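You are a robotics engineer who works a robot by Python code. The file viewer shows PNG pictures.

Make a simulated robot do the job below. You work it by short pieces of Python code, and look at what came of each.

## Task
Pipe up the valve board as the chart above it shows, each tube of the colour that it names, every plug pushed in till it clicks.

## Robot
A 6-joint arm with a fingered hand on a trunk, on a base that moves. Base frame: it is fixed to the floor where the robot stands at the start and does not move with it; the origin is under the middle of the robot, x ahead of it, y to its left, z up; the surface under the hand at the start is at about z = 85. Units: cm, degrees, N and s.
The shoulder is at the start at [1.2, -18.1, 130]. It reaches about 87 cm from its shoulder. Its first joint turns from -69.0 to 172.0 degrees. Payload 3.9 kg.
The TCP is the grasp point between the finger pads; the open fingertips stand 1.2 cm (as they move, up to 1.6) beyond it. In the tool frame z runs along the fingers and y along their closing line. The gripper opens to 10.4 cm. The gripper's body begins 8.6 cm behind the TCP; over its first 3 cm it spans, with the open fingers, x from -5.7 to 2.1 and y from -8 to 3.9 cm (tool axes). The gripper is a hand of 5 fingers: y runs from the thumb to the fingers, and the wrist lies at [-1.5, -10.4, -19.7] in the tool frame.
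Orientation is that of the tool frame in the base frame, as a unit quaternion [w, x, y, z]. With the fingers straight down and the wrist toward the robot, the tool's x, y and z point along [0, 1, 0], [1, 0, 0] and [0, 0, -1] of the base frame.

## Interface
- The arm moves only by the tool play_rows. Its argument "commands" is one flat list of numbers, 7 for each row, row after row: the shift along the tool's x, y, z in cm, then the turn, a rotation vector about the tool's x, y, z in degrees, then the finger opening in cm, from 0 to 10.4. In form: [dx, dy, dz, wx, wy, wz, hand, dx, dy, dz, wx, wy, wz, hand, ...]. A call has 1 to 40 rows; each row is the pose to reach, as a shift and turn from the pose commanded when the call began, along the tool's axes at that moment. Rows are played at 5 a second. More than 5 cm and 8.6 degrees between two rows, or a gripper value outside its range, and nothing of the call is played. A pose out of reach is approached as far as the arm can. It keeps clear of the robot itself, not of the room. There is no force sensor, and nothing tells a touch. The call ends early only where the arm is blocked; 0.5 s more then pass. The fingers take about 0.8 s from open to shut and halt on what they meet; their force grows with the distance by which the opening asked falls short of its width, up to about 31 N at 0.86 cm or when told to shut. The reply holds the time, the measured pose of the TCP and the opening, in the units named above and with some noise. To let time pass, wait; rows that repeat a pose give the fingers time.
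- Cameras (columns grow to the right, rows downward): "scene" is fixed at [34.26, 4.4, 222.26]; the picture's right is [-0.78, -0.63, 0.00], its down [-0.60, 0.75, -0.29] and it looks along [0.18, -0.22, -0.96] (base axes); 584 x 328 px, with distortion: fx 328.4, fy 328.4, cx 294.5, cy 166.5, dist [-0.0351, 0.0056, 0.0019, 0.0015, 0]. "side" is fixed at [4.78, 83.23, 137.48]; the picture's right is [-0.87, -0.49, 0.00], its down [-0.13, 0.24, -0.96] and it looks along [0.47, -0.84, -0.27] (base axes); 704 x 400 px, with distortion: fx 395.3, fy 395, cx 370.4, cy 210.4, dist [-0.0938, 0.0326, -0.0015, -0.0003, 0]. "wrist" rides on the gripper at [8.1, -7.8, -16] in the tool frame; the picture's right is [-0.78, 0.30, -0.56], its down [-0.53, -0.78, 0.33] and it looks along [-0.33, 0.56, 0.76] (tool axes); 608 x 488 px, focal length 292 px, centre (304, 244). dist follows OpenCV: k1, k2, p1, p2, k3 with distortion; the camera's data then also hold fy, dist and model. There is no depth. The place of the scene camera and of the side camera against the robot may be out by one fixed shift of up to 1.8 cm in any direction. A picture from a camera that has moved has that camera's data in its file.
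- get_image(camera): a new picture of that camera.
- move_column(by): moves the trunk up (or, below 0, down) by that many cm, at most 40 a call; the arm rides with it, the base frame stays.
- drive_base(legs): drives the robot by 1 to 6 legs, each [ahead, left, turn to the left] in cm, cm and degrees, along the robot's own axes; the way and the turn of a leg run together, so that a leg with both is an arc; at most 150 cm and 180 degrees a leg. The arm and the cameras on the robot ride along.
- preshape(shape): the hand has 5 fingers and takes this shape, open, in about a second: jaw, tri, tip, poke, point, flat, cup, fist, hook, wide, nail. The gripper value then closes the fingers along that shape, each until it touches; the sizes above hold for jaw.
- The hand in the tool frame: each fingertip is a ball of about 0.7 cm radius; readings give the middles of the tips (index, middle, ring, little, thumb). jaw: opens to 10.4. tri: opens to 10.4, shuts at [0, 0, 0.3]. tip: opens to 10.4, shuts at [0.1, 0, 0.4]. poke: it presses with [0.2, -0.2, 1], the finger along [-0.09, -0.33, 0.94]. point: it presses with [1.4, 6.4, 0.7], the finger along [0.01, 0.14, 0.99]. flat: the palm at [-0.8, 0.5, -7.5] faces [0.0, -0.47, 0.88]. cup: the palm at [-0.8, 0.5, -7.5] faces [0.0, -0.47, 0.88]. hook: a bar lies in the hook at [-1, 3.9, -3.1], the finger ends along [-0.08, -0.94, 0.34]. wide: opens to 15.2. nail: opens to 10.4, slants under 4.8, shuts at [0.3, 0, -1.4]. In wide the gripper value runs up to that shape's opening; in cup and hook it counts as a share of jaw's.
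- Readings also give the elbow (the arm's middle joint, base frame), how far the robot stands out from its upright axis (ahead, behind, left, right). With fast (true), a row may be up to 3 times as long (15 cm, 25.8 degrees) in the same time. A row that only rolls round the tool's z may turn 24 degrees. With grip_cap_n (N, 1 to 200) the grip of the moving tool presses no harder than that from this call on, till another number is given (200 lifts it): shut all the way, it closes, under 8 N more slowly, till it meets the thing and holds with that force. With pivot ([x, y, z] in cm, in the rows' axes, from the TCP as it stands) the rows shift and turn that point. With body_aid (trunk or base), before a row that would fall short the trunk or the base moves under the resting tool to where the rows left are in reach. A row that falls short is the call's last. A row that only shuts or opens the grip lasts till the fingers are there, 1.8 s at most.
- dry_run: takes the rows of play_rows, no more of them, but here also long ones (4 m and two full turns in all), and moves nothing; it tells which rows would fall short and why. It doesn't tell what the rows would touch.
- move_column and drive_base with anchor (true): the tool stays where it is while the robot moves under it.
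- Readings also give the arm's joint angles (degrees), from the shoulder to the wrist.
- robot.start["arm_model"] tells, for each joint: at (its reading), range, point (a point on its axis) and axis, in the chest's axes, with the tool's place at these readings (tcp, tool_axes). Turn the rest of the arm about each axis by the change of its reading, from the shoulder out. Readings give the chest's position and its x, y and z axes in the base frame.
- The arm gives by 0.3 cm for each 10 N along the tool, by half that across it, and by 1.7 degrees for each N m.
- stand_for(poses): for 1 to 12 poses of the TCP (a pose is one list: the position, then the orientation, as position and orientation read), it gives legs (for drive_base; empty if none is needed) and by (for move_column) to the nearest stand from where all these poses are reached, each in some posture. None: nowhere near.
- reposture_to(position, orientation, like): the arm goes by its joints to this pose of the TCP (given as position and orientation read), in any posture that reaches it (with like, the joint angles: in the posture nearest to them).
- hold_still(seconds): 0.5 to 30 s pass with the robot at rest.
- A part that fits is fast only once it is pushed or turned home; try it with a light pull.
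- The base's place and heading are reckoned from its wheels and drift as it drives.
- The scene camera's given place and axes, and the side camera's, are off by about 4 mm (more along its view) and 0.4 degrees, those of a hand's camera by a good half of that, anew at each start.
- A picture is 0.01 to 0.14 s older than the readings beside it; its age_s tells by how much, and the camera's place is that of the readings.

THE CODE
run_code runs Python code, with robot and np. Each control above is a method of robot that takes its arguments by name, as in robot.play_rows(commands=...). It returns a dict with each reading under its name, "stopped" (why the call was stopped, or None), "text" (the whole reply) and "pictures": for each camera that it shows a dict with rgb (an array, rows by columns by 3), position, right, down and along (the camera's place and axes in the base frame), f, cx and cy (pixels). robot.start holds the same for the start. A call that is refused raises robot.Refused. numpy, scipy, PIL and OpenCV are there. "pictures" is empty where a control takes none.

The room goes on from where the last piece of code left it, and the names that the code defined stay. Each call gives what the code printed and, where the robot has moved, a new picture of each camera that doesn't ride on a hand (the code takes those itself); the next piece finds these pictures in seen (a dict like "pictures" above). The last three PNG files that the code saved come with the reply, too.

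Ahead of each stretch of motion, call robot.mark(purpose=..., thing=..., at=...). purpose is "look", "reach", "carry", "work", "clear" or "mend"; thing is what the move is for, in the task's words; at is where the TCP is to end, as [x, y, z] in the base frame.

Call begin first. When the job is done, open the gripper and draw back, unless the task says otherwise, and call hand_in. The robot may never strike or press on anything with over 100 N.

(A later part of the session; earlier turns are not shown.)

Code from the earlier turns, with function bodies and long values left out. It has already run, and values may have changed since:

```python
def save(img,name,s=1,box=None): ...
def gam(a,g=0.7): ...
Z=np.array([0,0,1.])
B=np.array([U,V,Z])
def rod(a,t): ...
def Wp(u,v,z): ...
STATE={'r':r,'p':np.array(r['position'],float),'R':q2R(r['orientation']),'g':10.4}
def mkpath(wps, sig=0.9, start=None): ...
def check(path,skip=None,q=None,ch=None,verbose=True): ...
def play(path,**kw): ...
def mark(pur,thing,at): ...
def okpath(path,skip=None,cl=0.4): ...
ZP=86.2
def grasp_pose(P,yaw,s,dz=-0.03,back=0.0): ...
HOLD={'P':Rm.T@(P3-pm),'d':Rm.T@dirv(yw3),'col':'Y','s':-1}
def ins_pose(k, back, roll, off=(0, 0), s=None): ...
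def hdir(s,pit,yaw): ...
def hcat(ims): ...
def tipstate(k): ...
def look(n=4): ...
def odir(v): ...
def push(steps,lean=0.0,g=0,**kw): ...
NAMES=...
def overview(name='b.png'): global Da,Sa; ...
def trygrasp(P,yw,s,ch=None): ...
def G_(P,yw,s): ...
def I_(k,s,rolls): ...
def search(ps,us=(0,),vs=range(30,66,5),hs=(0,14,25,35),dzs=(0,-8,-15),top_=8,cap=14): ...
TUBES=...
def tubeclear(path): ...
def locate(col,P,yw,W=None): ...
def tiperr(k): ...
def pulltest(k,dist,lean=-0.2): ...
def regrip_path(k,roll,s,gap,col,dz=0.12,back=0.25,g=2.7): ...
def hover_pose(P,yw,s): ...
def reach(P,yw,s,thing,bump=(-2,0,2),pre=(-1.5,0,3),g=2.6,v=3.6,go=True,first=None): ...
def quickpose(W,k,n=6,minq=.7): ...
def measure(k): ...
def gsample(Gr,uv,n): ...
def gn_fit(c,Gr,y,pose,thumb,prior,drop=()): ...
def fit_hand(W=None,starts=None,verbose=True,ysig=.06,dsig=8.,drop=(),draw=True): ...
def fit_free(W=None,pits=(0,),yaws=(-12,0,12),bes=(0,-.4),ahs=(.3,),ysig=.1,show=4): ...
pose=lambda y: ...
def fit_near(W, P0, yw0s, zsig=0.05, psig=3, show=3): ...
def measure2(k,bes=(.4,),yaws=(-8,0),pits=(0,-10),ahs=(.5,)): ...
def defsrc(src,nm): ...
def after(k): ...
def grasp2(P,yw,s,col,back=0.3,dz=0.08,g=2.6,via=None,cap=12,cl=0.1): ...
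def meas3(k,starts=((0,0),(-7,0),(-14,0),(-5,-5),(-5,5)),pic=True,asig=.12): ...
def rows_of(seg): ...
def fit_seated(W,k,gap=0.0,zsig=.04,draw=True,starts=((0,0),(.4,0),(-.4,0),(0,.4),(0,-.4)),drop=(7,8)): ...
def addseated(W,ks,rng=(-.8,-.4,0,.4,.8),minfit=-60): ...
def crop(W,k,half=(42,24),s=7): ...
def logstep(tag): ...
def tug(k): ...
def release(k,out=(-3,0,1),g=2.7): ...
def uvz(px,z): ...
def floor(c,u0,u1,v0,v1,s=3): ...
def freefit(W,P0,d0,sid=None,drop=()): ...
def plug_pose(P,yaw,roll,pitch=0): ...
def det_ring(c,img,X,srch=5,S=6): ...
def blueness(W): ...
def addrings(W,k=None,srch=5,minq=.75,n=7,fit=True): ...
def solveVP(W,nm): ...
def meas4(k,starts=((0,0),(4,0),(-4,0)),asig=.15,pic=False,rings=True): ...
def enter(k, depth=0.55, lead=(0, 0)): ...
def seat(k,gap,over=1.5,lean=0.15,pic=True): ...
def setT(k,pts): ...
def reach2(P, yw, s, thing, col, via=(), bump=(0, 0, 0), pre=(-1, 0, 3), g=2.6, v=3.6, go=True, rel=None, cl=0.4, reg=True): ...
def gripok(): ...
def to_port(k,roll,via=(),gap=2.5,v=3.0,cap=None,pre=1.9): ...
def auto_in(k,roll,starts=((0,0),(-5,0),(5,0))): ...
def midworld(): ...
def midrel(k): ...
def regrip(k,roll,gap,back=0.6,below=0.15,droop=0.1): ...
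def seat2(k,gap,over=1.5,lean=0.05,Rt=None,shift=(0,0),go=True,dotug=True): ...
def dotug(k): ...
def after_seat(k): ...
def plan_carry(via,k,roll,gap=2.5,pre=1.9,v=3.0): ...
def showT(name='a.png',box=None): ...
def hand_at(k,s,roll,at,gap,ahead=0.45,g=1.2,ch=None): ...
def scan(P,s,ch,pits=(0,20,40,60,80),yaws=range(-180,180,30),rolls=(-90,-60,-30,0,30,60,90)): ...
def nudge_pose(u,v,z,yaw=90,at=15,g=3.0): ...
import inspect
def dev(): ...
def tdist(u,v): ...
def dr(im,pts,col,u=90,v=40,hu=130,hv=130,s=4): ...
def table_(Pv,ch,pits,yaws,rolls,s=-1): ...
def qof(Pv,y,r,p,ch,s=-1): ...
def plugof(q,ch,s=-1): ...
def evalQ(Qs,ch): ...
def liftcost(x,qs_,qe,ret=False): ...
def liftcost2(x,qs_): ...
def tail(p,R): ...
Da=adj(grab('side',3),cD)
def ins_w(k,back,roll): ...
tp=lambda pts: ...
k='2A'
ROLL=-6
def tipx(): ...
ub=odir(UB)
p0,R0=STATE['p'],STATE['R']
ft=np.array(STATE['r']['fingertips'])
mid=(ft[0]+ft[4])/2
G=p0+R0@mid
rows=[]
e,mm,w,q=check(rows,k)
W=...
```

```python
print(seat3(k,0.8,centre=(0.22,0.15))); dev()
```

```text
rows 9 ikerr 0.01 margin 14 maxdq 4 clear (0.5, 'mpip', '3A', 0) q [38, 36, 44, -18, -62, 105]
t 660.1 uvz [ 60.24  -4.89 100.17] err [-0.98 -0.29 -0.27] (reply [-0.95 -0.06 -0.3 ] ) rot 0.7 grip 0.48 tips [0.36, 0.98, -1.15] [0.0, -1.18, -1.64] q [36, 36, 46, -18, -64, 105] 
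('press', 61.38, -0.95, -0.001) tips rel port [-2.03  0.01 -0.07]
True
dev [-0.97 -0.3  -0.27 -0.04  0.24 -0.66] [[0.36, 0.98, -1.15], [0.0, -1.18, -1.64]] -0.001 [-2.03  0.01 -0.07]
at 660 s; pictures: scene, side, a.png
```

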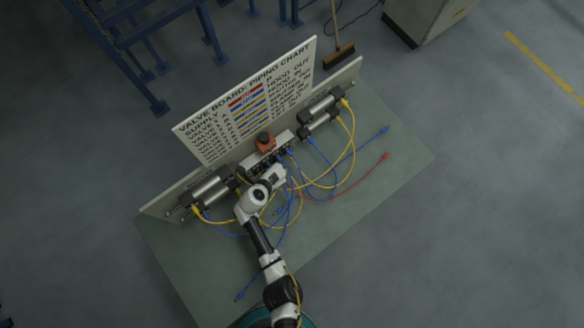

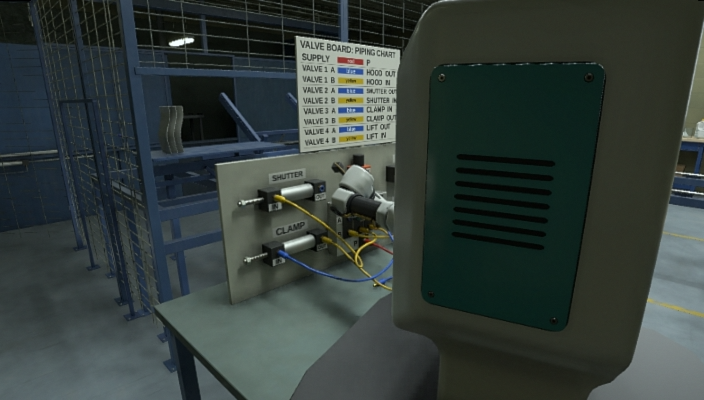

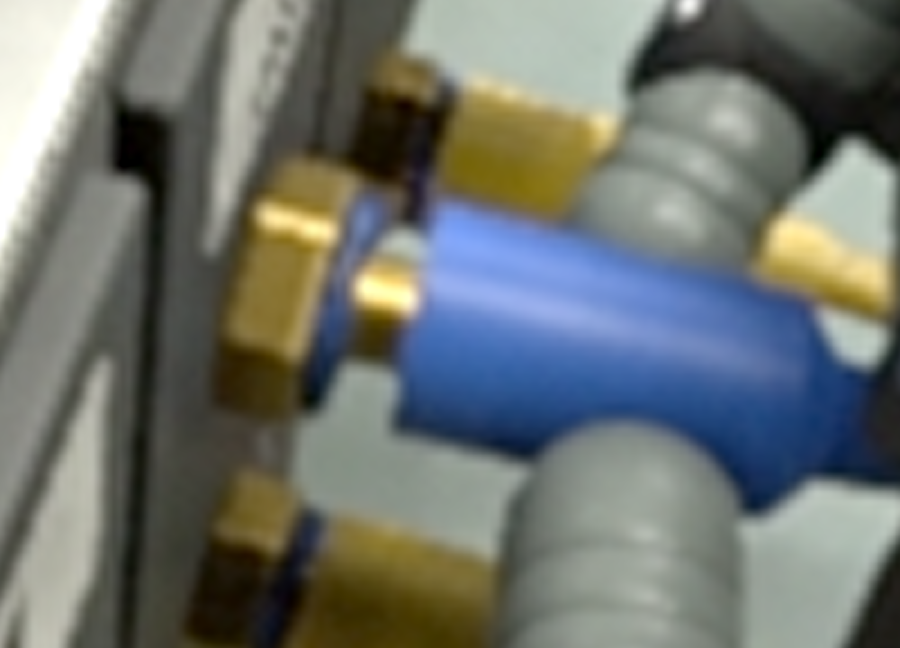

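```python
W=look(12); nm=addrings(W,k,srch=4,minq=.88); solveVP(W,nm)
y,wp_,tp_,im=fit_port(W,k,gaps=(.45,),yaws=(0,6),pits=(-4,0,5),show=4,osig=.05); save(im,'a.png')
P_,d_,im=fit_free(W,pits=(-10,-3,3),yaws=(-10,-4),bes=(0.,),ahs=(.25,),show=3); HOLD.update(P=P_,d=d_); tipstate(k)
```

```text
W103 1A(2.2,-1.2 q0.91 n114)
  VP [-0.09  0.04 -0.03  0.02  0.03 -0.01] rms 0.3
 -81.8 gap 0.38 off [ 0.06 -0.03] pitch,yaw [1.1  4.41]
 -81.6 gap 0.38 off [ 0.06 -0.03] pitch,yaw [1.38 4.55]
 -80.5 gap 0.37 off [ 0.06 -0.02] pitch,yaw [3.12 5.55]
 -79.6 gap 0.38 off [ 0.06 -0.02] pitch,yaw [0.82 6.28]
 -79.4 [ 0.45 -0.02 -1.42] [-5.43 -9.01] below -0.13 ahead 0.22
 -77.3 [ 0.47 -0.03 -1.44] [-6.09 -9.18] below -0.14 ahead 0.24
 -77.1 [ 0.49 -0.04 -1.45] [-7.6  -9.86] below -0.16 ahead 0.25
tip rel port (in,left,up) [1.32 0.32 0.27] gap face-mouth 0.37 dir yaw 5.9 pitch 3.9
at 660 s; pictures: a.png
```

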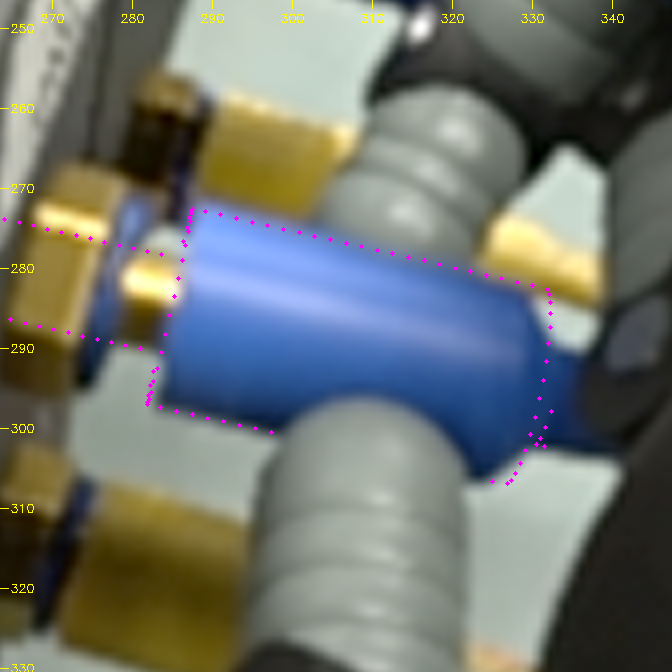

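```python
wiggle(k,(0.35,0.1),add=0.25,r=0.13,seq=((-1,0),(0.6,0),(0,1),(0,-1),(0,0))); dev()
```

```text
t 661.4 uvz [ 60.58  -4.79 100.21] err [-0.91 -0.52 -0.33] (reply [-0.82 -0.42 -0.29] ) rot 0.9 grip 0.48 tips [0.36, 0.98, -1.15] [0.15, -1.18, -1.62] q [37, 36, 45, -18, -64, 105] 
('press', 61.63, -0.83, -0.0008) tips rel port [-1.62  0.13 -0.  ]
dev [-0.89 -0.53 -0.33 -0.15  0.32 -0.79] [[0.36, 0.98, -1.15], [0.15, -1.18, -1.62]] -0.0008 [-1.62  0.13 -0.  ]
at 661 s; pictures: scene, side, a.png
```

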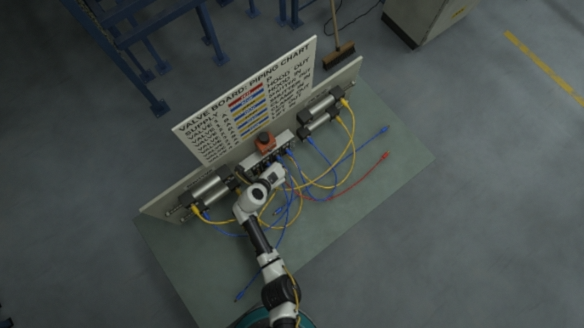

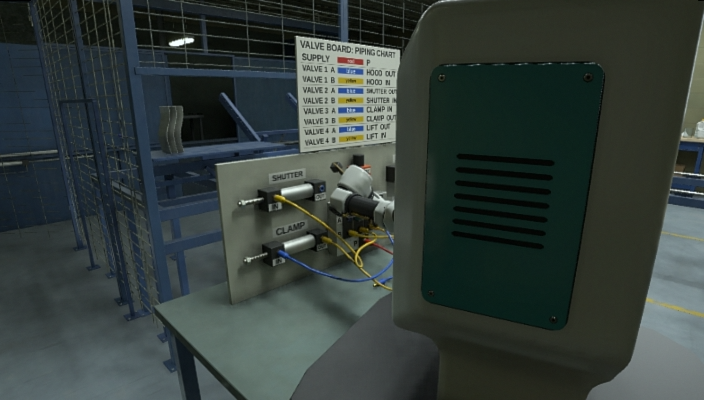

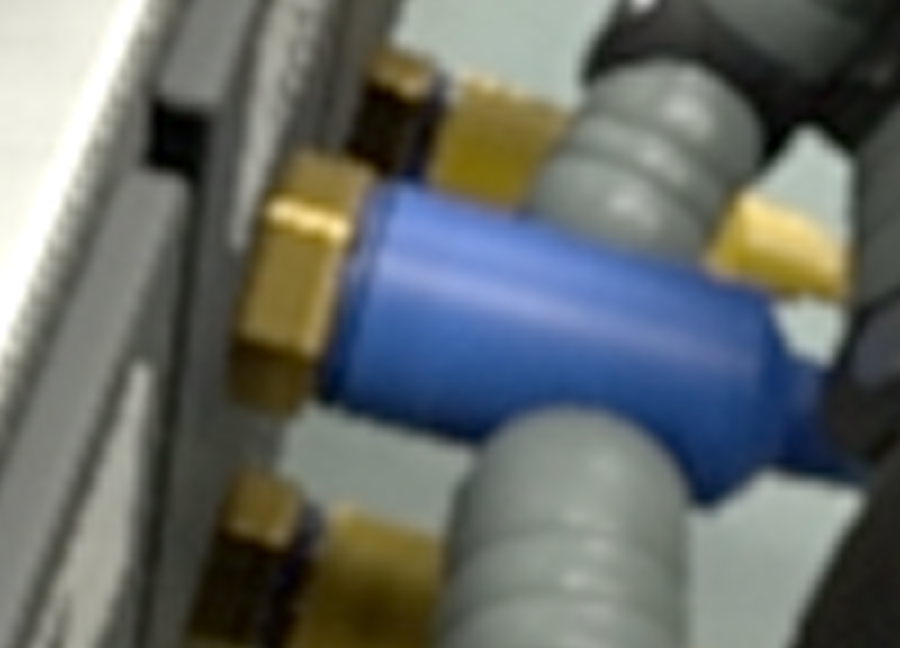

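```python
defsrc('''def dotug2(k,shift=(0,0),extra=0.36):
    mark('work','light pull on the plug in '+NAMES[k],ins_pose(k,0,ROLL)[0]); L1=SEAT[k][0]; e=logstep('x')[2]; dist=-e+extra; n=int(np.ceil(dist/0.55)); p0,R0=STATE['p'],STATE['R']; c=shift[0]*odir(VB)+shift[1]*Z
    play([(p0+(c-dist*odir(UB))*(i+1)/n,R0,0) for i in range(n)]); L2=logstep('tug'); print(L2[:4]); SEAT[k]=(L1,L2); save(hcat([crop(l[4],k,(42,30),9) for l in (L1,L2)]),'a.png')
''','dotug2')
dotug2(k,(-0.42,-0.2)); dev(); overview()
```

```text
t 662.3 uvz [ 60.58  -4.64 100.05] err [ 0.31 -0.03 -0.29] (reply [ 0.12  0.09 -0.31] ) rot 0.1 grip 0.46 tips [0.36, 0.98, -1.15] [0.39, -1.24, -1.59] q [34, 37, 50, -16, -65, 105] 
('tug', 60.44, 0.21, 0.0027)
dev [ 0.31 -0.03 -0.29 -0.04 -0.05 -0.1 ] [[0.36, 0.98, -1.15], [0.39, -1.24, -1.59]] 0.0027 [-1.53  0.3  -0.12]
at 662 s; pictures: scene, side, a.png, b.png
```

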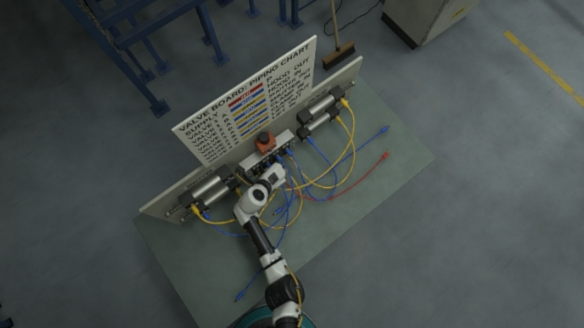

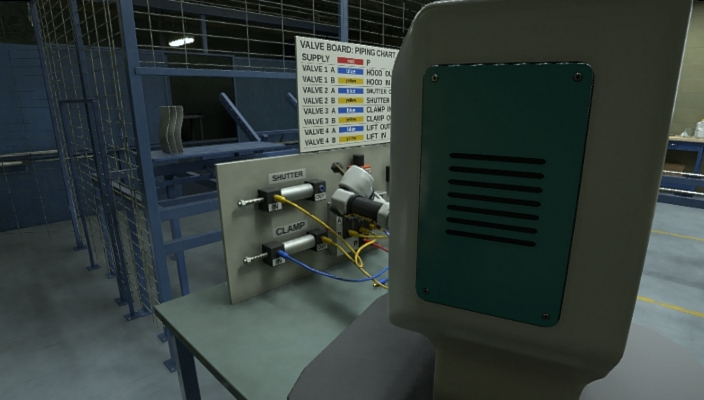

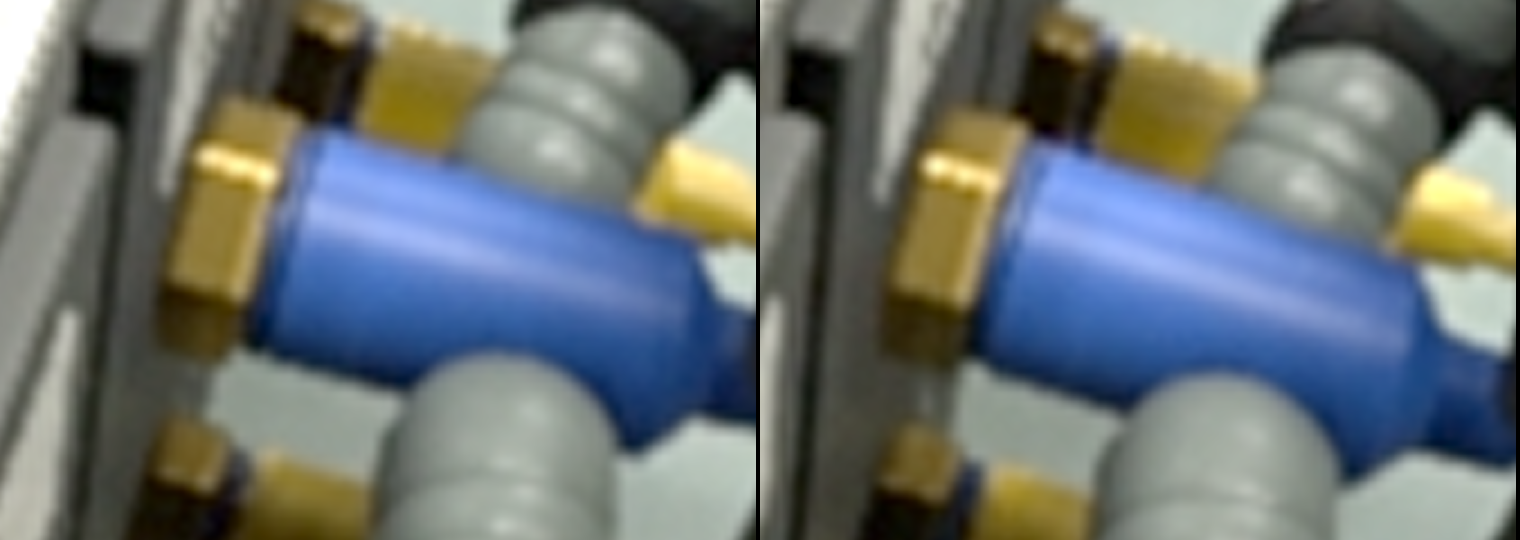

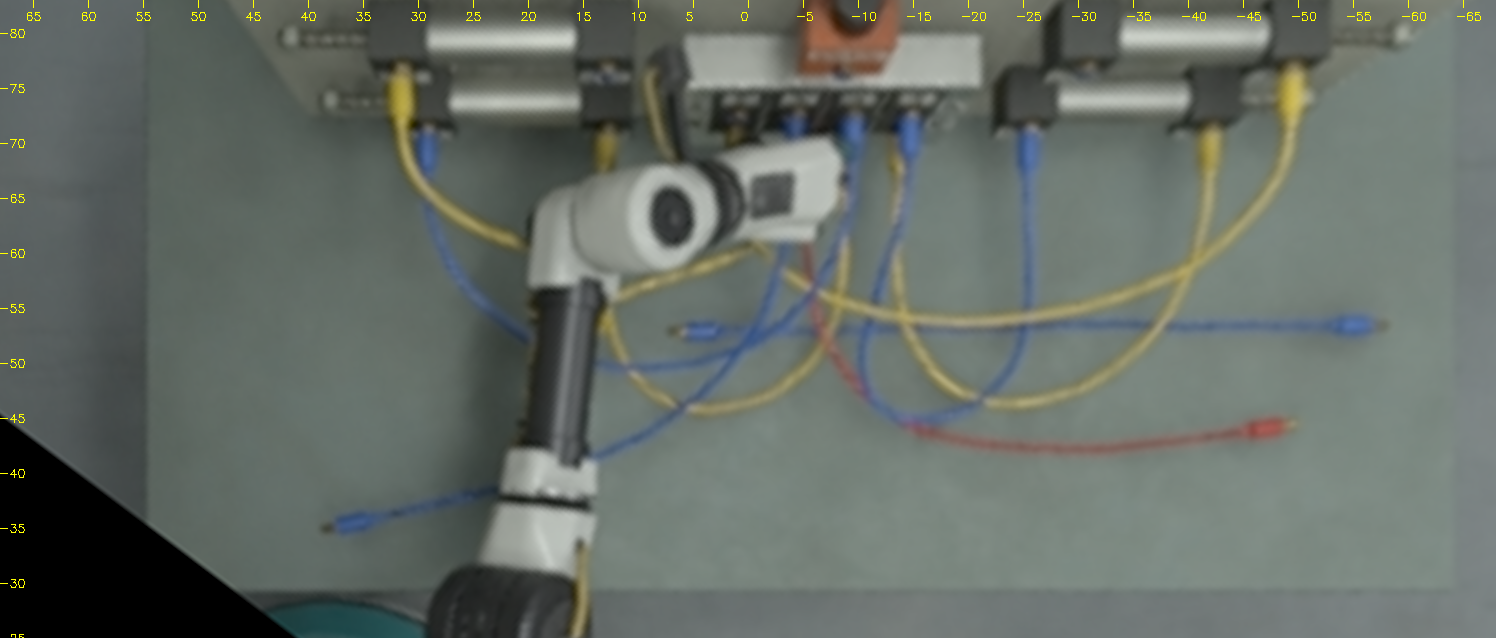

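```python
Pn=Wp(35.5,36,ZP); ywn=100
setT('B1',[(64,-2.3,101.5),(58,-1.5,101),(52,1,98.5),(46,5.5,93),(42,12,88),(39.5,19,85.6),(37.3,27,85.5),(35.5,36,85.8)])
trygrasp(Pn,ywn,1)
o=search([G_(Pn,ywn,1),I_('SHO',1,(0,-15))],us=(-2,-8,-14),vs=range(40,68,5),hs=(0,10,20,30),dzs=(4.5,),top_=8,cap=20)
```

```text
grasp [35.5  36.   85.86] 100 1 25 16 (0.7, 'lpip', 'table') [-30, 29, 118, 38, -41, 23]
(np.float64(40.5), (-2, 60, 10, 4.5), [23, 23])
(np.float64(40.4), (-8, 50, 20, 4.5), [23, 20])
(np.float64(40.0), (-2, 55, 10, 4.5), [20, 24])
(np.float64(39.4), (-8, 45, 20, 4.5), [20, 19])
(np.float64(38.2), (-8, 55, 20, 4.5), [24, 18])
(np.float64(38.1), (-2, 50, 10, 4.5), [18, 26])
(np.float64(36.6), (-2, 55, 0, 4.5), [19, 17])
(np.float64(35.2), (-8, 45, 30, 4.5), [20, 15])
at 662 s; pictures: none, as the robot has not moved
```

```python
HOLD.update(d=hdir(1,-5,-4))
rel=release(k,out=(-4,0.5,2.5),g=2.5)
reach2(Pn,ywn,1,'free plug of the blue tube from 2A','B',bump=(-2,0,6),pre=(1,2,3),go=False,rel=rel)
```

```text
rows 26 ikerr 0.01 margin 17 maxdq 10 clear (0.5, 'mpip', '3A', 0) q [-35, 43, 121, 40, -34, 34]
tubes {'Y1': (-0.0, 'itip', 9), 'Y2': (5.1, 'itip', 9), 'R': (11.6, 'itip', 0), 'Y4': (10.0, 'itip', 0), 'B3': (7.0, 'rpip', 0), 'Y3': (6.7, 'ttip', 0), 'B4': (2.4, 'itip', 11), 'B1': (2.6, 'itip', 0)}
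[[60.5, -4.6, 100.3], [59.9, -4.4, 102.0], [55.3, -0.5, 104.6], [51.8, 9.4, 101.7], [45.3, 20.5, 97.1], [37.1, 31.2, 92.1], [32.9, 33.0, 87.8]]
at 662 s; pictures: scene, side
```

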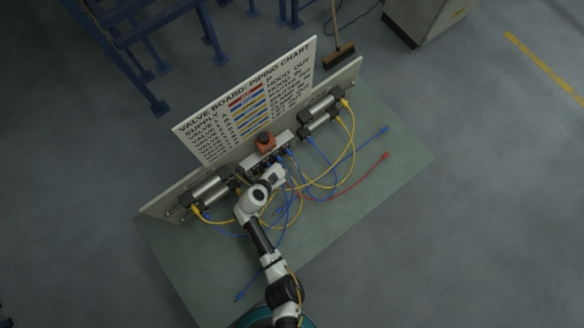

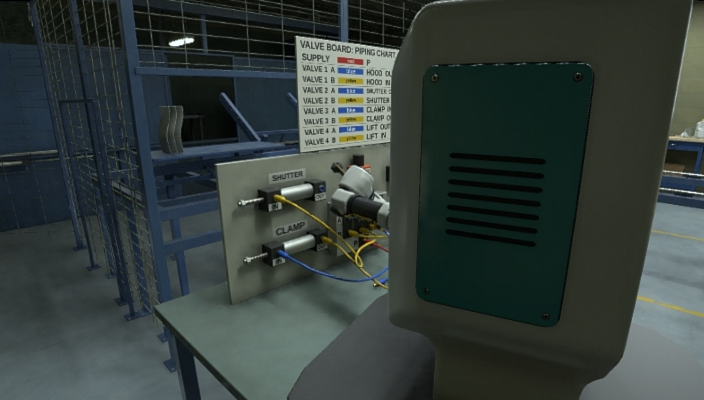

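```python
rel=release(k,out=(-5,0.5,2.5),g=2.5)
reach2(Pn,ywn,1,'free plug of the blue tube from 2A','B',bump=(-7,1,6),pre=(1,2,3),go=False,rel=rel)
```

```text
rows 25 ikerr 16.20 margin -32 maxdq 49 clear (0.5, 'mpip', '3A', 0) q [-66, 117, 106, -68, -37, 172]
dry: would fall short: row 12, 13, 14, 15, 16, 17, 18, 19, 20, 21, 22, 23, 24, 25 (row 12: the arm can't take that pose from this posture; short by 1.0 cm and 2.0 degrees; another posture of the arm reaches the last pose; with body_aid the robot looks for a place from which the rows are in reach)
fingert
tubes {'Y1': (4.1, 'itip', 8), 'Y2': (7.4, 'itip', 8), 'R': (11.7, 'itip', 0), 'Y4': (10.0, 'itip', 0), 'B3': (7.0, 'rpip', 0), 'Y3': (6.7, 'ttip', 0), 'B4': (3.7, 'itip', 0), 'B1': (2.7, 'itip', 0)}
[[60.5, -4.6, 100.3], [59.9, -4.4, 102.1], [53.2, -0.6, 104.6], [46.8, 10.2, 101.7], [40.0, 21.8, 96.9], [34.6, 33.0, 91.2], [32.9, 33.0, 87.7]]
at 662 s; pictures: scene, side
```

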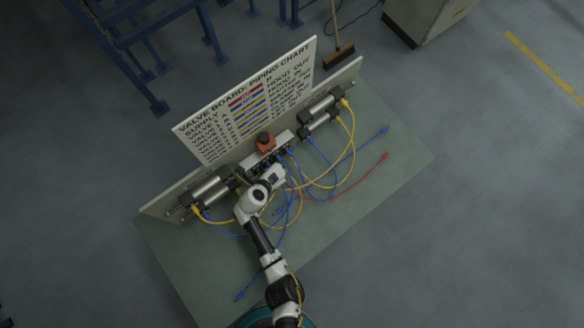

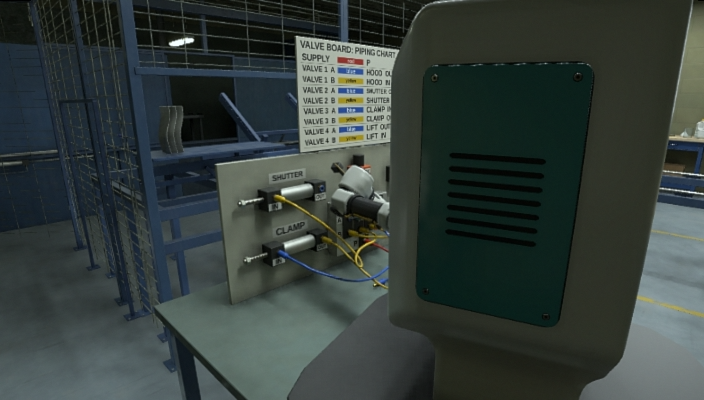

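```python
defsrc('''def freearc(a,b,v=3.8,cl0=3.5,mg0=14,g=2.6,nk=3,qa=None,qb=None,nw=9):
    global SPH
    ch=chest(STATE['r']); chw=o2w(*ch); qa=ik(a[0],a[1],ch,STATE['r']['joint angles'])[0] if qa is None else qa; qb=solve(b[0],b[1])[0] if qb is None else qb
    sv=SPH; SPH=spheres(g); n=30; tt=np.linspace(0,1,n); TB=np.vstack([dens(T)[::2] for T in TUBES.values()])@B.T; bx=np.array([x for k_,x in BOX.items()],float); A,Bq=qa[IDX],qb[IDX]
    def ev(x):
        Qs=CubicSpline(np.linspace(0,1,nk+2),np.vstack([A,x.reshape(-1,6),Bq]),bc_type='natural')(tt); Pp,d,C,rad,R=evalQ(Qs,chw)
        cb=(np.linalg.norm(np.maximum(0,np.maximum(bx[None,None,:,:,0]-C[:,:,None],C[:,:,None]-bx[None,None,:,:,1])),axis=3).min(2)-rad).min(1)
        ct=(np.sqrt(((C[:,:,None]-TB[None,None])**2).sum(3)).min(2)-rad-.35).min(1); return Qs,Pp,np.minimum(cb,ct),margin(Qs)
    x0=np.array([A+(Bq-A)*f for f in np.linspace(0,1,nk+2)[1:-1]]).ravel(); o=ev(x0); lim=np.minimum(cl0,np.minimum(o[2][0]+tt*25,o[2][-1]+(1-tt)*25)); ml=min(mg0,o[3][0],o[3][-1])
    def f(x):
        Qs,Pp,c,m=ev(x); return np.r_[np.maximum(lim-c,0)*2,np.maximum(ml-m,0),(np.diff(Qs,axis=0)*.1).ravel(),(np.diff(Pp,axis=0)*.3).ravel(),np.maximum(-1-Qs[:,1],0)]
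    s=least_squares(f,x0,max_nfev=50); Qs,Pp,c,m=ev(s.x); SPH=sv; print('freearc clear %.1f margin %.0f'%(c[2:-2].min(),m.min()))
    spl=CubicSpline(np.linspace(0,1,nk+2),np.vstack([A,s.x.reshape(-1,6),Bq]),bc_type='natural'); out=[]
    for f_ in np.arange(1,nw)/nw:
        q=np.zeros(7); q[IDX]=spl(f_); p,R,_,_=fk(q,ch); out.append((p,R,a[2]+(b[2]-a[2])*f_,v))
    return out+[(b[0],b[1],b[2],v)]
''','freearc')
hv,Rg=hover_pose(Pn,ywn,1)
r1,w=release(k,out=(-4,0.5,2.5),g=2.5); w=list(w)
w+=freearc(w[-1][:3],(hv+odir(Wp(1,2,3)),Rg,2.6))+[(hv,Rg,2.6,2.2)]
path=r1+mkpath(w,sig=0.85,start=r1[-1]); ok=okpath(path,k,-0.1); tubeclear(path[5:]); print(ok,np.array([B@o2wP(p) for p,R,g in path[::3]]).round(0).tolist())
```

```text
freearc clear 0.1 margin 18
rows 37 ikerr 0.00 margin 17 maxdq 8 clear (0.5, 'mpip', '3A', 0) q [-35, 43, 121, 40, -34, 34]
tubes {'Y1': (-0.5, 'tip', 15), 'Y2': (4.0, 'lmcp', 19), 'R': (11.6, 'itip', 0), 'Y4': (10.0, 'itip', 0), 'B3': (7.0, 'rpip', 0), 'Y3': (6.7, 'ttip', 0), 'B4': (-0.5, 'imcp', 21), 'B1': (2.6, 'itip', 0)}
True [[66.0, -2.0, 100.0], [66.0, -2.0, 101.0], [63.0, -2.0, 105.0], [63.0, 2.0, 113.0], [65.0, 8.0, 122.0], [65.0, 16.0, 123.0], [64.0, 20.0, 113.0], [61.0, 24.0, 102.0], [56.0, 28.0, 93.0], [49.0, 32.0, 88.0], [43.0, 35.0, 89.0], [37.0, 35.0, 89.0], [36.0, 33.0, 88.0]]
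at 662 s; pictures: scene, side
```

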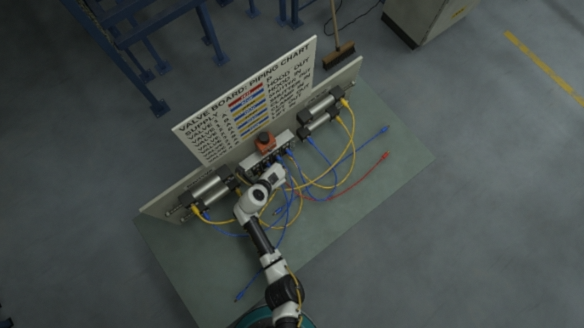

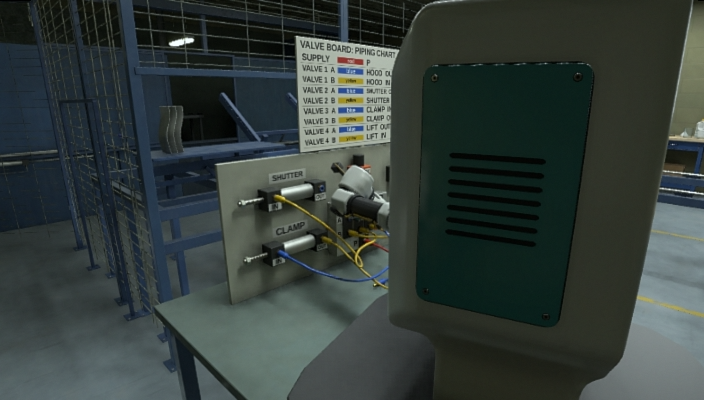

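```python
s_=inspect.getsource(freearc).replace("nw=9):","nw=9,way=None):").replace("    def f(x):\n        Qs,Pp,c,m=ev(x); return np.r_[","    Wd=np.array([o[1][0]]+list(way or [])+[o[1][-1]],float); L=np.r_[0,np.cumsum(np.linalg.norm(np.diff(Wd,axis=0),axis=1))]; Wd=np.array([np.interp(tt*L[-1],L,Wd[:,i]) for i in range(3)]).T\n    def f(x,wc=2):\n        Qs,Pp,c,m=ev(x); return np.r_[((Pp-Wd)*.3).ravel(),").replace("np.maximum(lim-c,0)*2","np.maximum(lim-c,0)*wc").replace("s=least_squares(f,x0,max_nfev=50)","s=least_squares(f,least_squares(f,x0,args=(0,),max_nfev=20).x,max_nfev=30)")
defsrc(s_,'freearc')
r1,w=release(k,out=(-4,0.5,2.5),g=2.5); w=list(w)
w+=freearc(w[-1][:3],(hv+odir(Wp(1,2,3)),Rg,2.6),way=[(51,3,106),(44,16,102),(39,28,96)])+[(hv,Rg,2.6,2.2)]
path=r1+mkpath(w,sig=0.85,start=r1[-1]); ok=okpath(path,k,-0.1); tubeclear(path[5:]); print(ok,np.array([B@o2wP(p) for p,R,g in path[::3]]).round(0).tolist()); qs(path,3)
```

```text
freearc clear 4.9 margin 14
rows 30 ikerr 0.01 margin 14 maxdq 9 clear (0.5, 'mpip', '3A', 0) q [-35, 43, 121, 40, -34, 34]
tubes {'Y1': (4.8, 'w6', 0), 'Y2': (7.6, 'itip', 0), 'R': (11.8, 'itip', 0), 'Y4': (10.1, 'itip', 0), 'B3': (7.1, 'rpip', 0), 'Y3': (6.8, 'ttip', 0), 'B4': (3.8, 'itip', 0), 'B1': (2.8, 'itip', 0)}
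True [[66.0, -2.0, 100.0], [66.0, -2.0, 101.0], [62.0, -2.0, 105.0], [56.0, 1.0, 105.0], [50.0, 5.0, 104.0], [46.0, 10.0, 102.0], [43.0, 17.0, 100.0], [41.0, 24.0, 96.0], [38.0, 32.0, 92.0], [36.0, 34.0, 88.0]]
[[35, 37, 48, -16, -64, 105], [34, 38, 50, -15, -65, 104], [23, 44, 70, -7, -78, 104], [8, 51, 90, -1, -89, 95], [-5, 56, 105, 4, -95, 84], [-16, 61, 118, 11, -93, 74], [-24, 65, 127, 19, -84, 66], [-28, 62, 130, 26, -70, 55], [-31, 50, 128, 33, -50, 45], [-35, 43, 123, 39, -36, 35]]
at 662 s; pictures: scene, side
```

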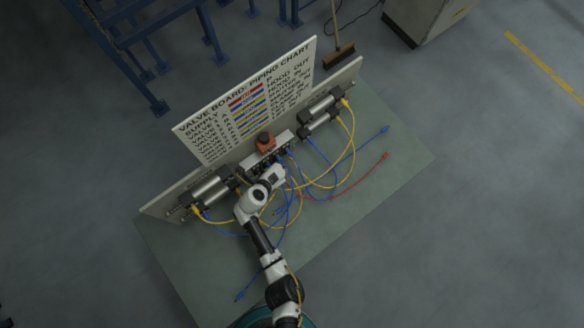

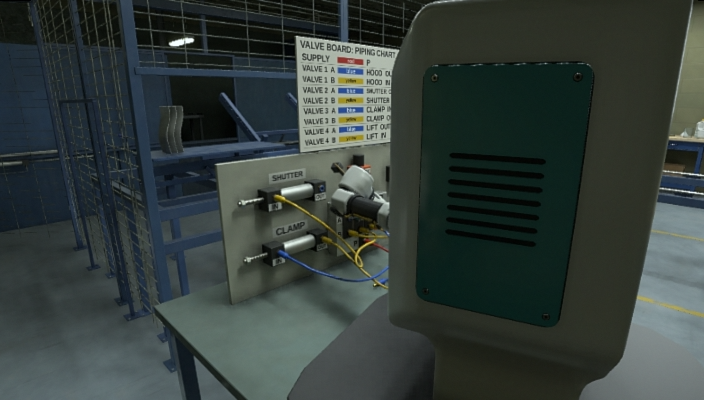

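```python
mark('clear','plug in '+NAMES[k],path[7][0]); play(path[:8],grip_cap_n=10) if False else None
mark('reach','free plug of the blue tube from 2A',hv); play(path,grip_cap_n=10); W=look(8)
Pn,ywn,im1=locate('B',Pn,ywn,W); Pn2,ywn2,im2=fit_near(W,Pn,(ywn,))
save(hcat([gam(W['rgb']).astype(np.uint8),im1,im2]),'a.png'); overview()
```

```text
t 669.8 uvz [33.04 32.88 87.48] err [ 0.16 -0.09 -0.19] (reply [ 0.08 -0.02 -0.14] ) rot 0.5 grip 2.62 tips [0.26, 1.9, -1.41] [0.21, -2.02, -1.51] q [-34, 42, 121, 39, -36, 33] 
plug [35.33 36.11 85.86] yaw 102.4 off 0.81 rms 0.14
 -66.3 [35.33 36.09 85.86] [ -2.57 101.38]
 -54.6 [35.28 36.27 85.88] [  0.66 102.7 ]
 -42.3 [35.43 35.55 85.88] [  1.44 102.67]
at 670 s; pictures: scene, side, a.png, b.png
```

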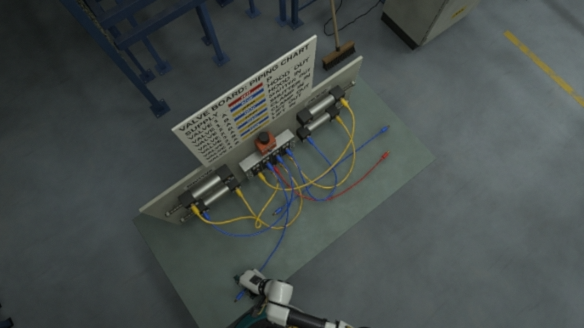

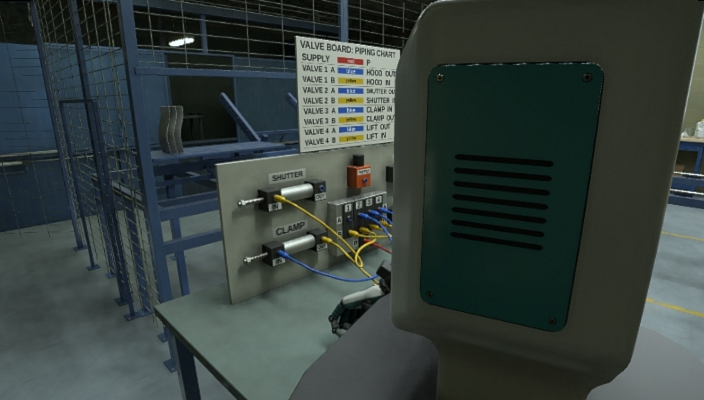

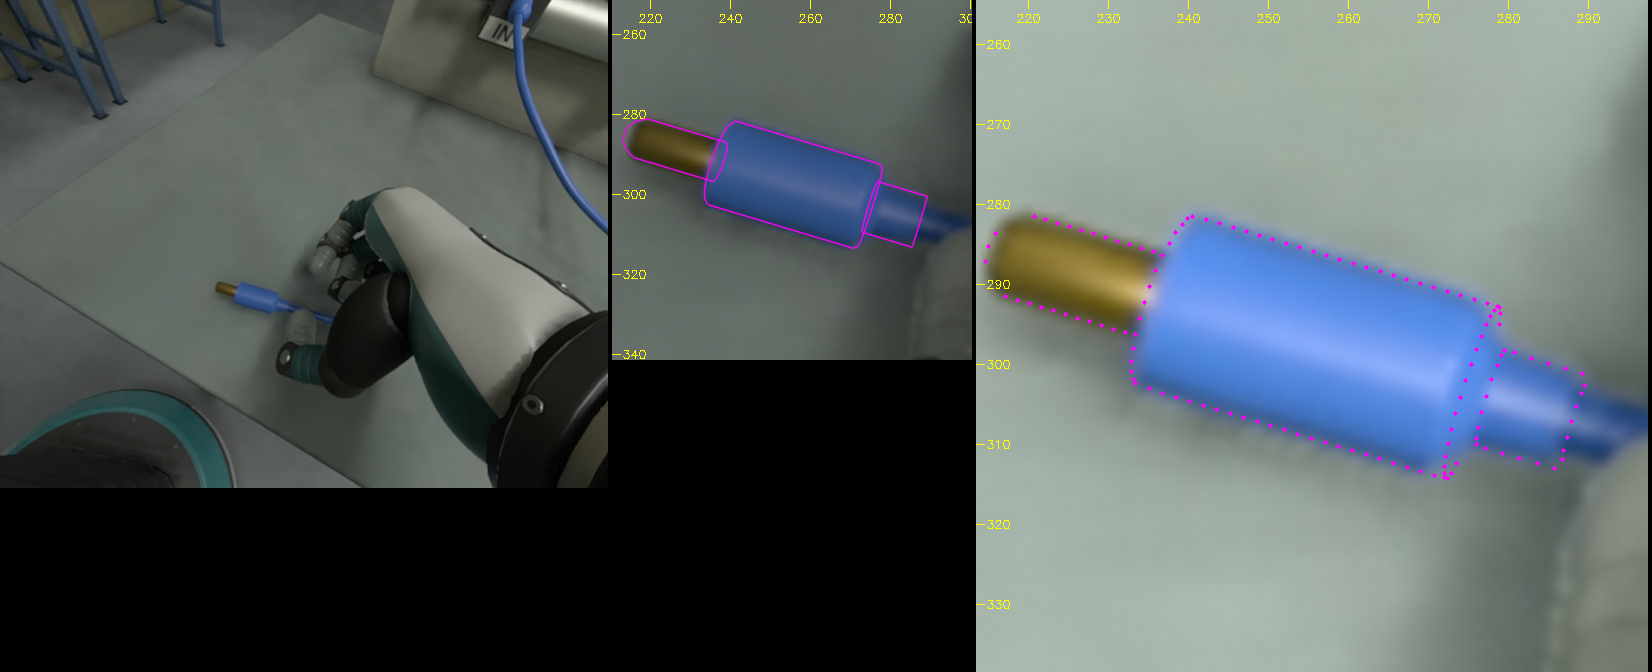

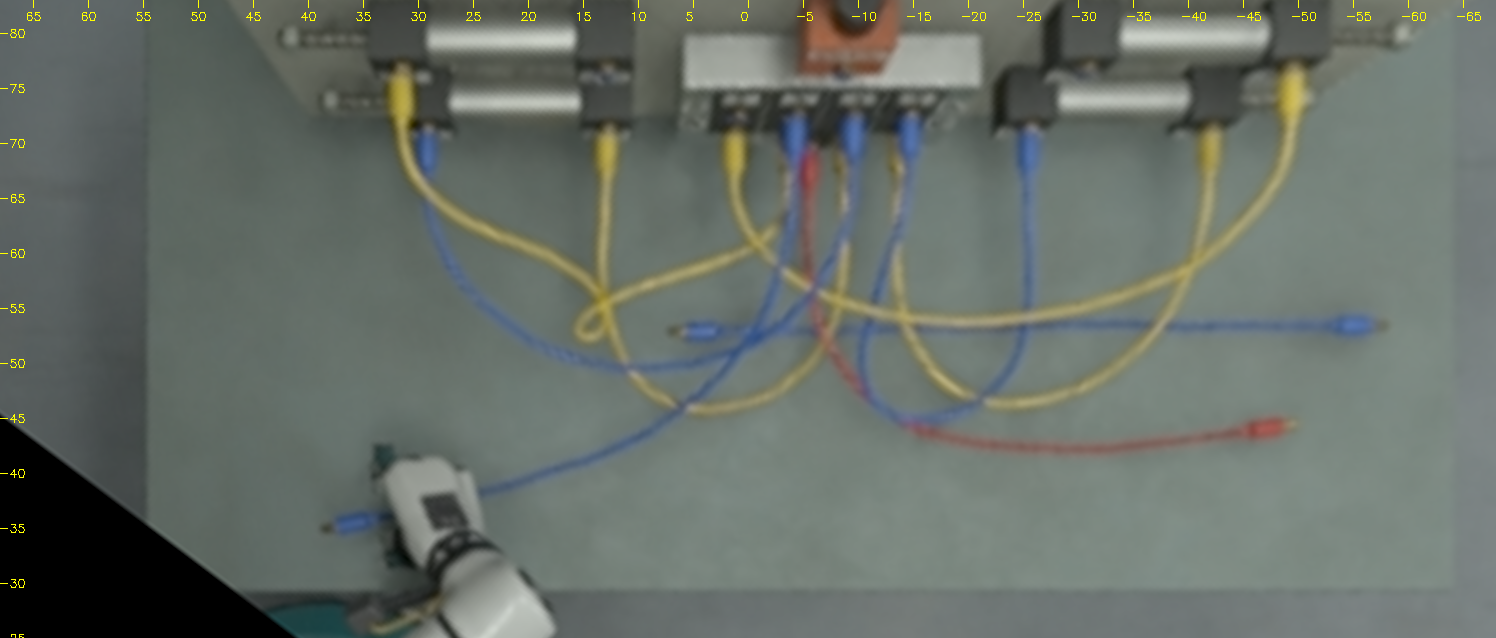

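```python
mark('reach','free plug of the blue tube from 2A',grasp_pose(Pn,102,1,0.03,0.5)[0])
im=grasp2(Pn,102,1,'B',back=0.5,dz=0.03,g=2.6)
print(gripok(),HOLD)
save(hcat([gam(STATE['W']['rgb']).astype(np.uint8),im]),'a.png')
k='SHO'; TUBES.pop('B1',None)
for roll in (5,0,-5,-10,-15):
    hand_at(k,1,roll,28,0); hand_at(k,1,roll,8,1.2)
```

```text
rows 6 ikerr 0.00 margin 24 maxdq 5 clear (0.8, 'lpip', 'table', 4) q [-29, 31, 117, 42, -41, 20]
t 672.7 uvz [32.35 35.8  84.53] err [-0.09  0.12  0.03] (reply [-0.22  0.28 -0.05] ) rot 0.2 grip 0.93 tips [0.37, 1.07, -1.28] [0.3, -1.38, -1.51] q [-29, 30, 118, 41, -42, 20] 
expected ahead 0.26 below 0.05 side 0.18 half-width 1.23
  fit -66.3 [ 0.56 -0.11 -1.15] pitch 0.1 yaw -2.0 |  fit -66.3 [ 0.56 -0.11 -1.15] pitch 0.4 yaw -1.9 | below tips 0.10 ahead 0.32
True {'P': array([ 0.56, -0.11, -1.15]), 'd': array([ 0.88, -0.04,  0.47]), 'col': 'B', 's': 1, 'fit': np.float64(-66.34208533169385), 'ah': np.float64(0.26469342349992986)}
SHO 1 roll 5 at 28 gap 0 m 20 (1.7, 'itip', 'sh') {}
SHO 1 roll 5 at 8 gap 1.2 m 11 (2.9, 'tip', 'sh') {}
SHO 1 roll 0 at 28 gap 0 m 22 (1.7, 'itip', 'sh') {}
SHO 1 roll 0 at 8 gap 1.2 m 13 (2.9, 'tip', 'sh') {}
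SHO 1 roll -5 at 28 gap 0 m 24 (1.7, 'itip', 'sh') {}
SHO 1 roll -5 at 8 gap 1.2 m 14 (2.9, 'tip', 'sh') {}
SHO 1 roll -10 at 28 gap 0 m 26 (1.7, 'itip', 'sh') {}
SHO 1 roll -10 at 8 gap 1.2 m 16 (2.8, 'cam', 'board') {}
SHO 1 roll -15 at 28 gap 0 m 28 (1.7, 'itip', 'sh') {}
SHO 1 roll -15 at 8 gap 1.2 m 18 (1.9, 'cam', 'board') {}
at 673 s; pictures: scene, side, a.png
```

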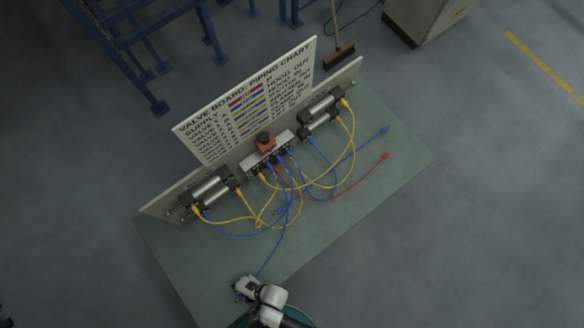

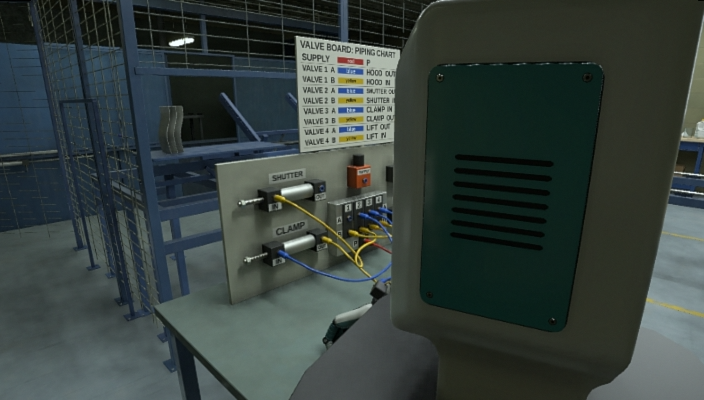

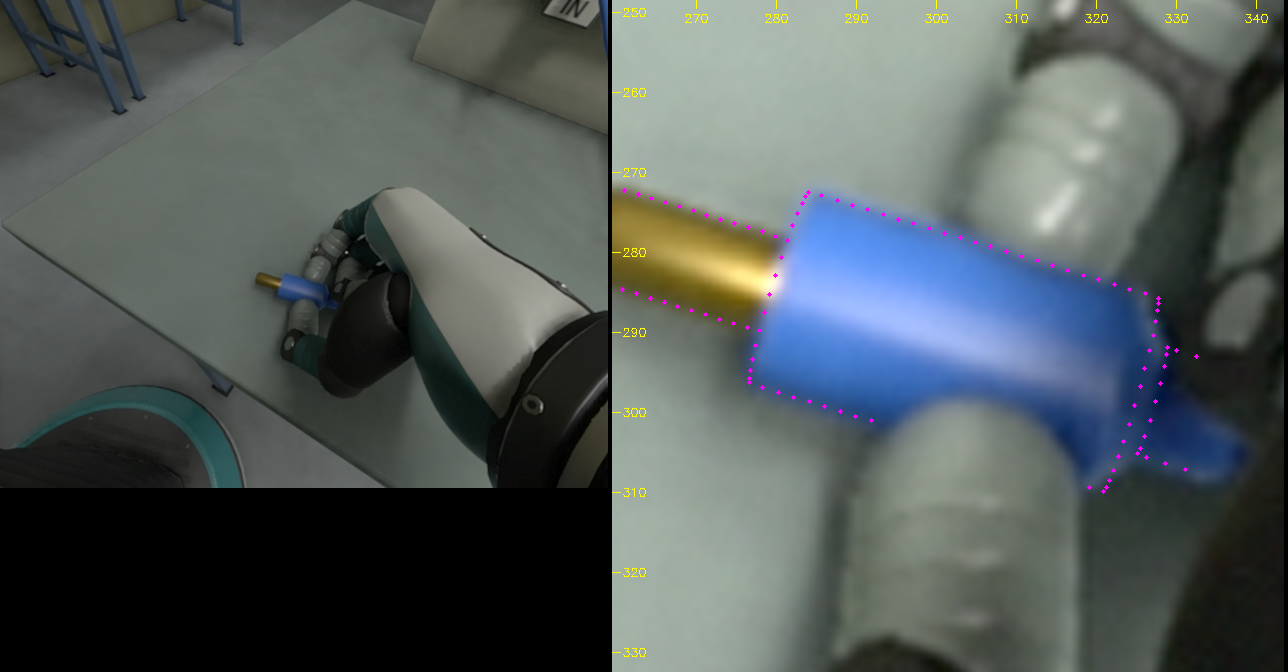

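```python
ROLL=-8
via=[PP(37,35.5,90.5,94,-2,10,2.2),PP(41.5,32,99,70,-10,24,3.0),PP(47,24,108.5,38,-14,24,3.0),PP(54,16,113.5,12,-10,10,2.8)]
path=plan_carry(via,k,ROLL,gap=3.0,v=2.4); qs(path,2)
```

```text
tubes {'Y1': (6.2, 'tip', 17), 'Y2': (14.2, 'ttip', 22), 'R': (25.1, 'rpip', 22), 'Y4': (26.2, 'rpip', 22), 'B3': (23.5, 'rpip', 21), 'Y3': (17.5, 'itip', 22), 'B4': (9.4, 'lpip', 8)}
rows 23 ikerr 0.01 margin 9 maxdq 48 clear (0.9, 'lpip', 'table', 0) q [33, 28, 82, -25, -95, 98]
True [[32.0, 36.0, 86.0], [34.0, 35.0, 91.0], [37.0, 32.0, 97.0], [41.0, 28.0, 103.0], [44.0, 22.0, 109.0], [49.0, 16.0, 113.0], [55.0, 12.0, 113.0], [58.0, 11.0, 113.0]]
[[-29, 31, 117, 42, -41, 20], [-31, 36, 119, 43, -35, 29], [-36, 40, 121, 31, -23, 53], [-38, 40, 118, -9, -14, 100], [-41, 51, 117, -45, -25, 152], [-39, 54, 124, -36, -46, 148], [-29, 51, 127, -24, -64, 137], [-12, 46, 125, -13, -81, 121], [8, 38, 113, -14, -94, 107], [24, 31, 95, -21, -98, 99], [32, 28, 83, -24, -95, 98], [33, 28, 82, -25, -95, 98]]
at 673 s; pictures: scene, side
```

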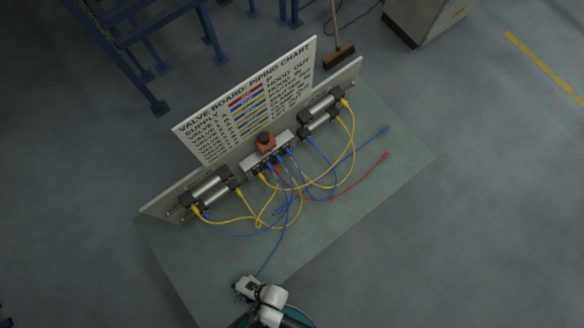

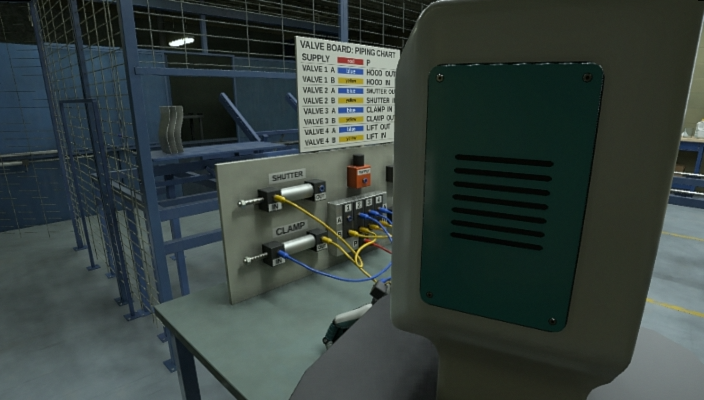

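```python
overview('b.png'); save(gam(Da['rgb']),'a.png',2)
```

```text
at 673 s; pictures: b.png, a.png
```

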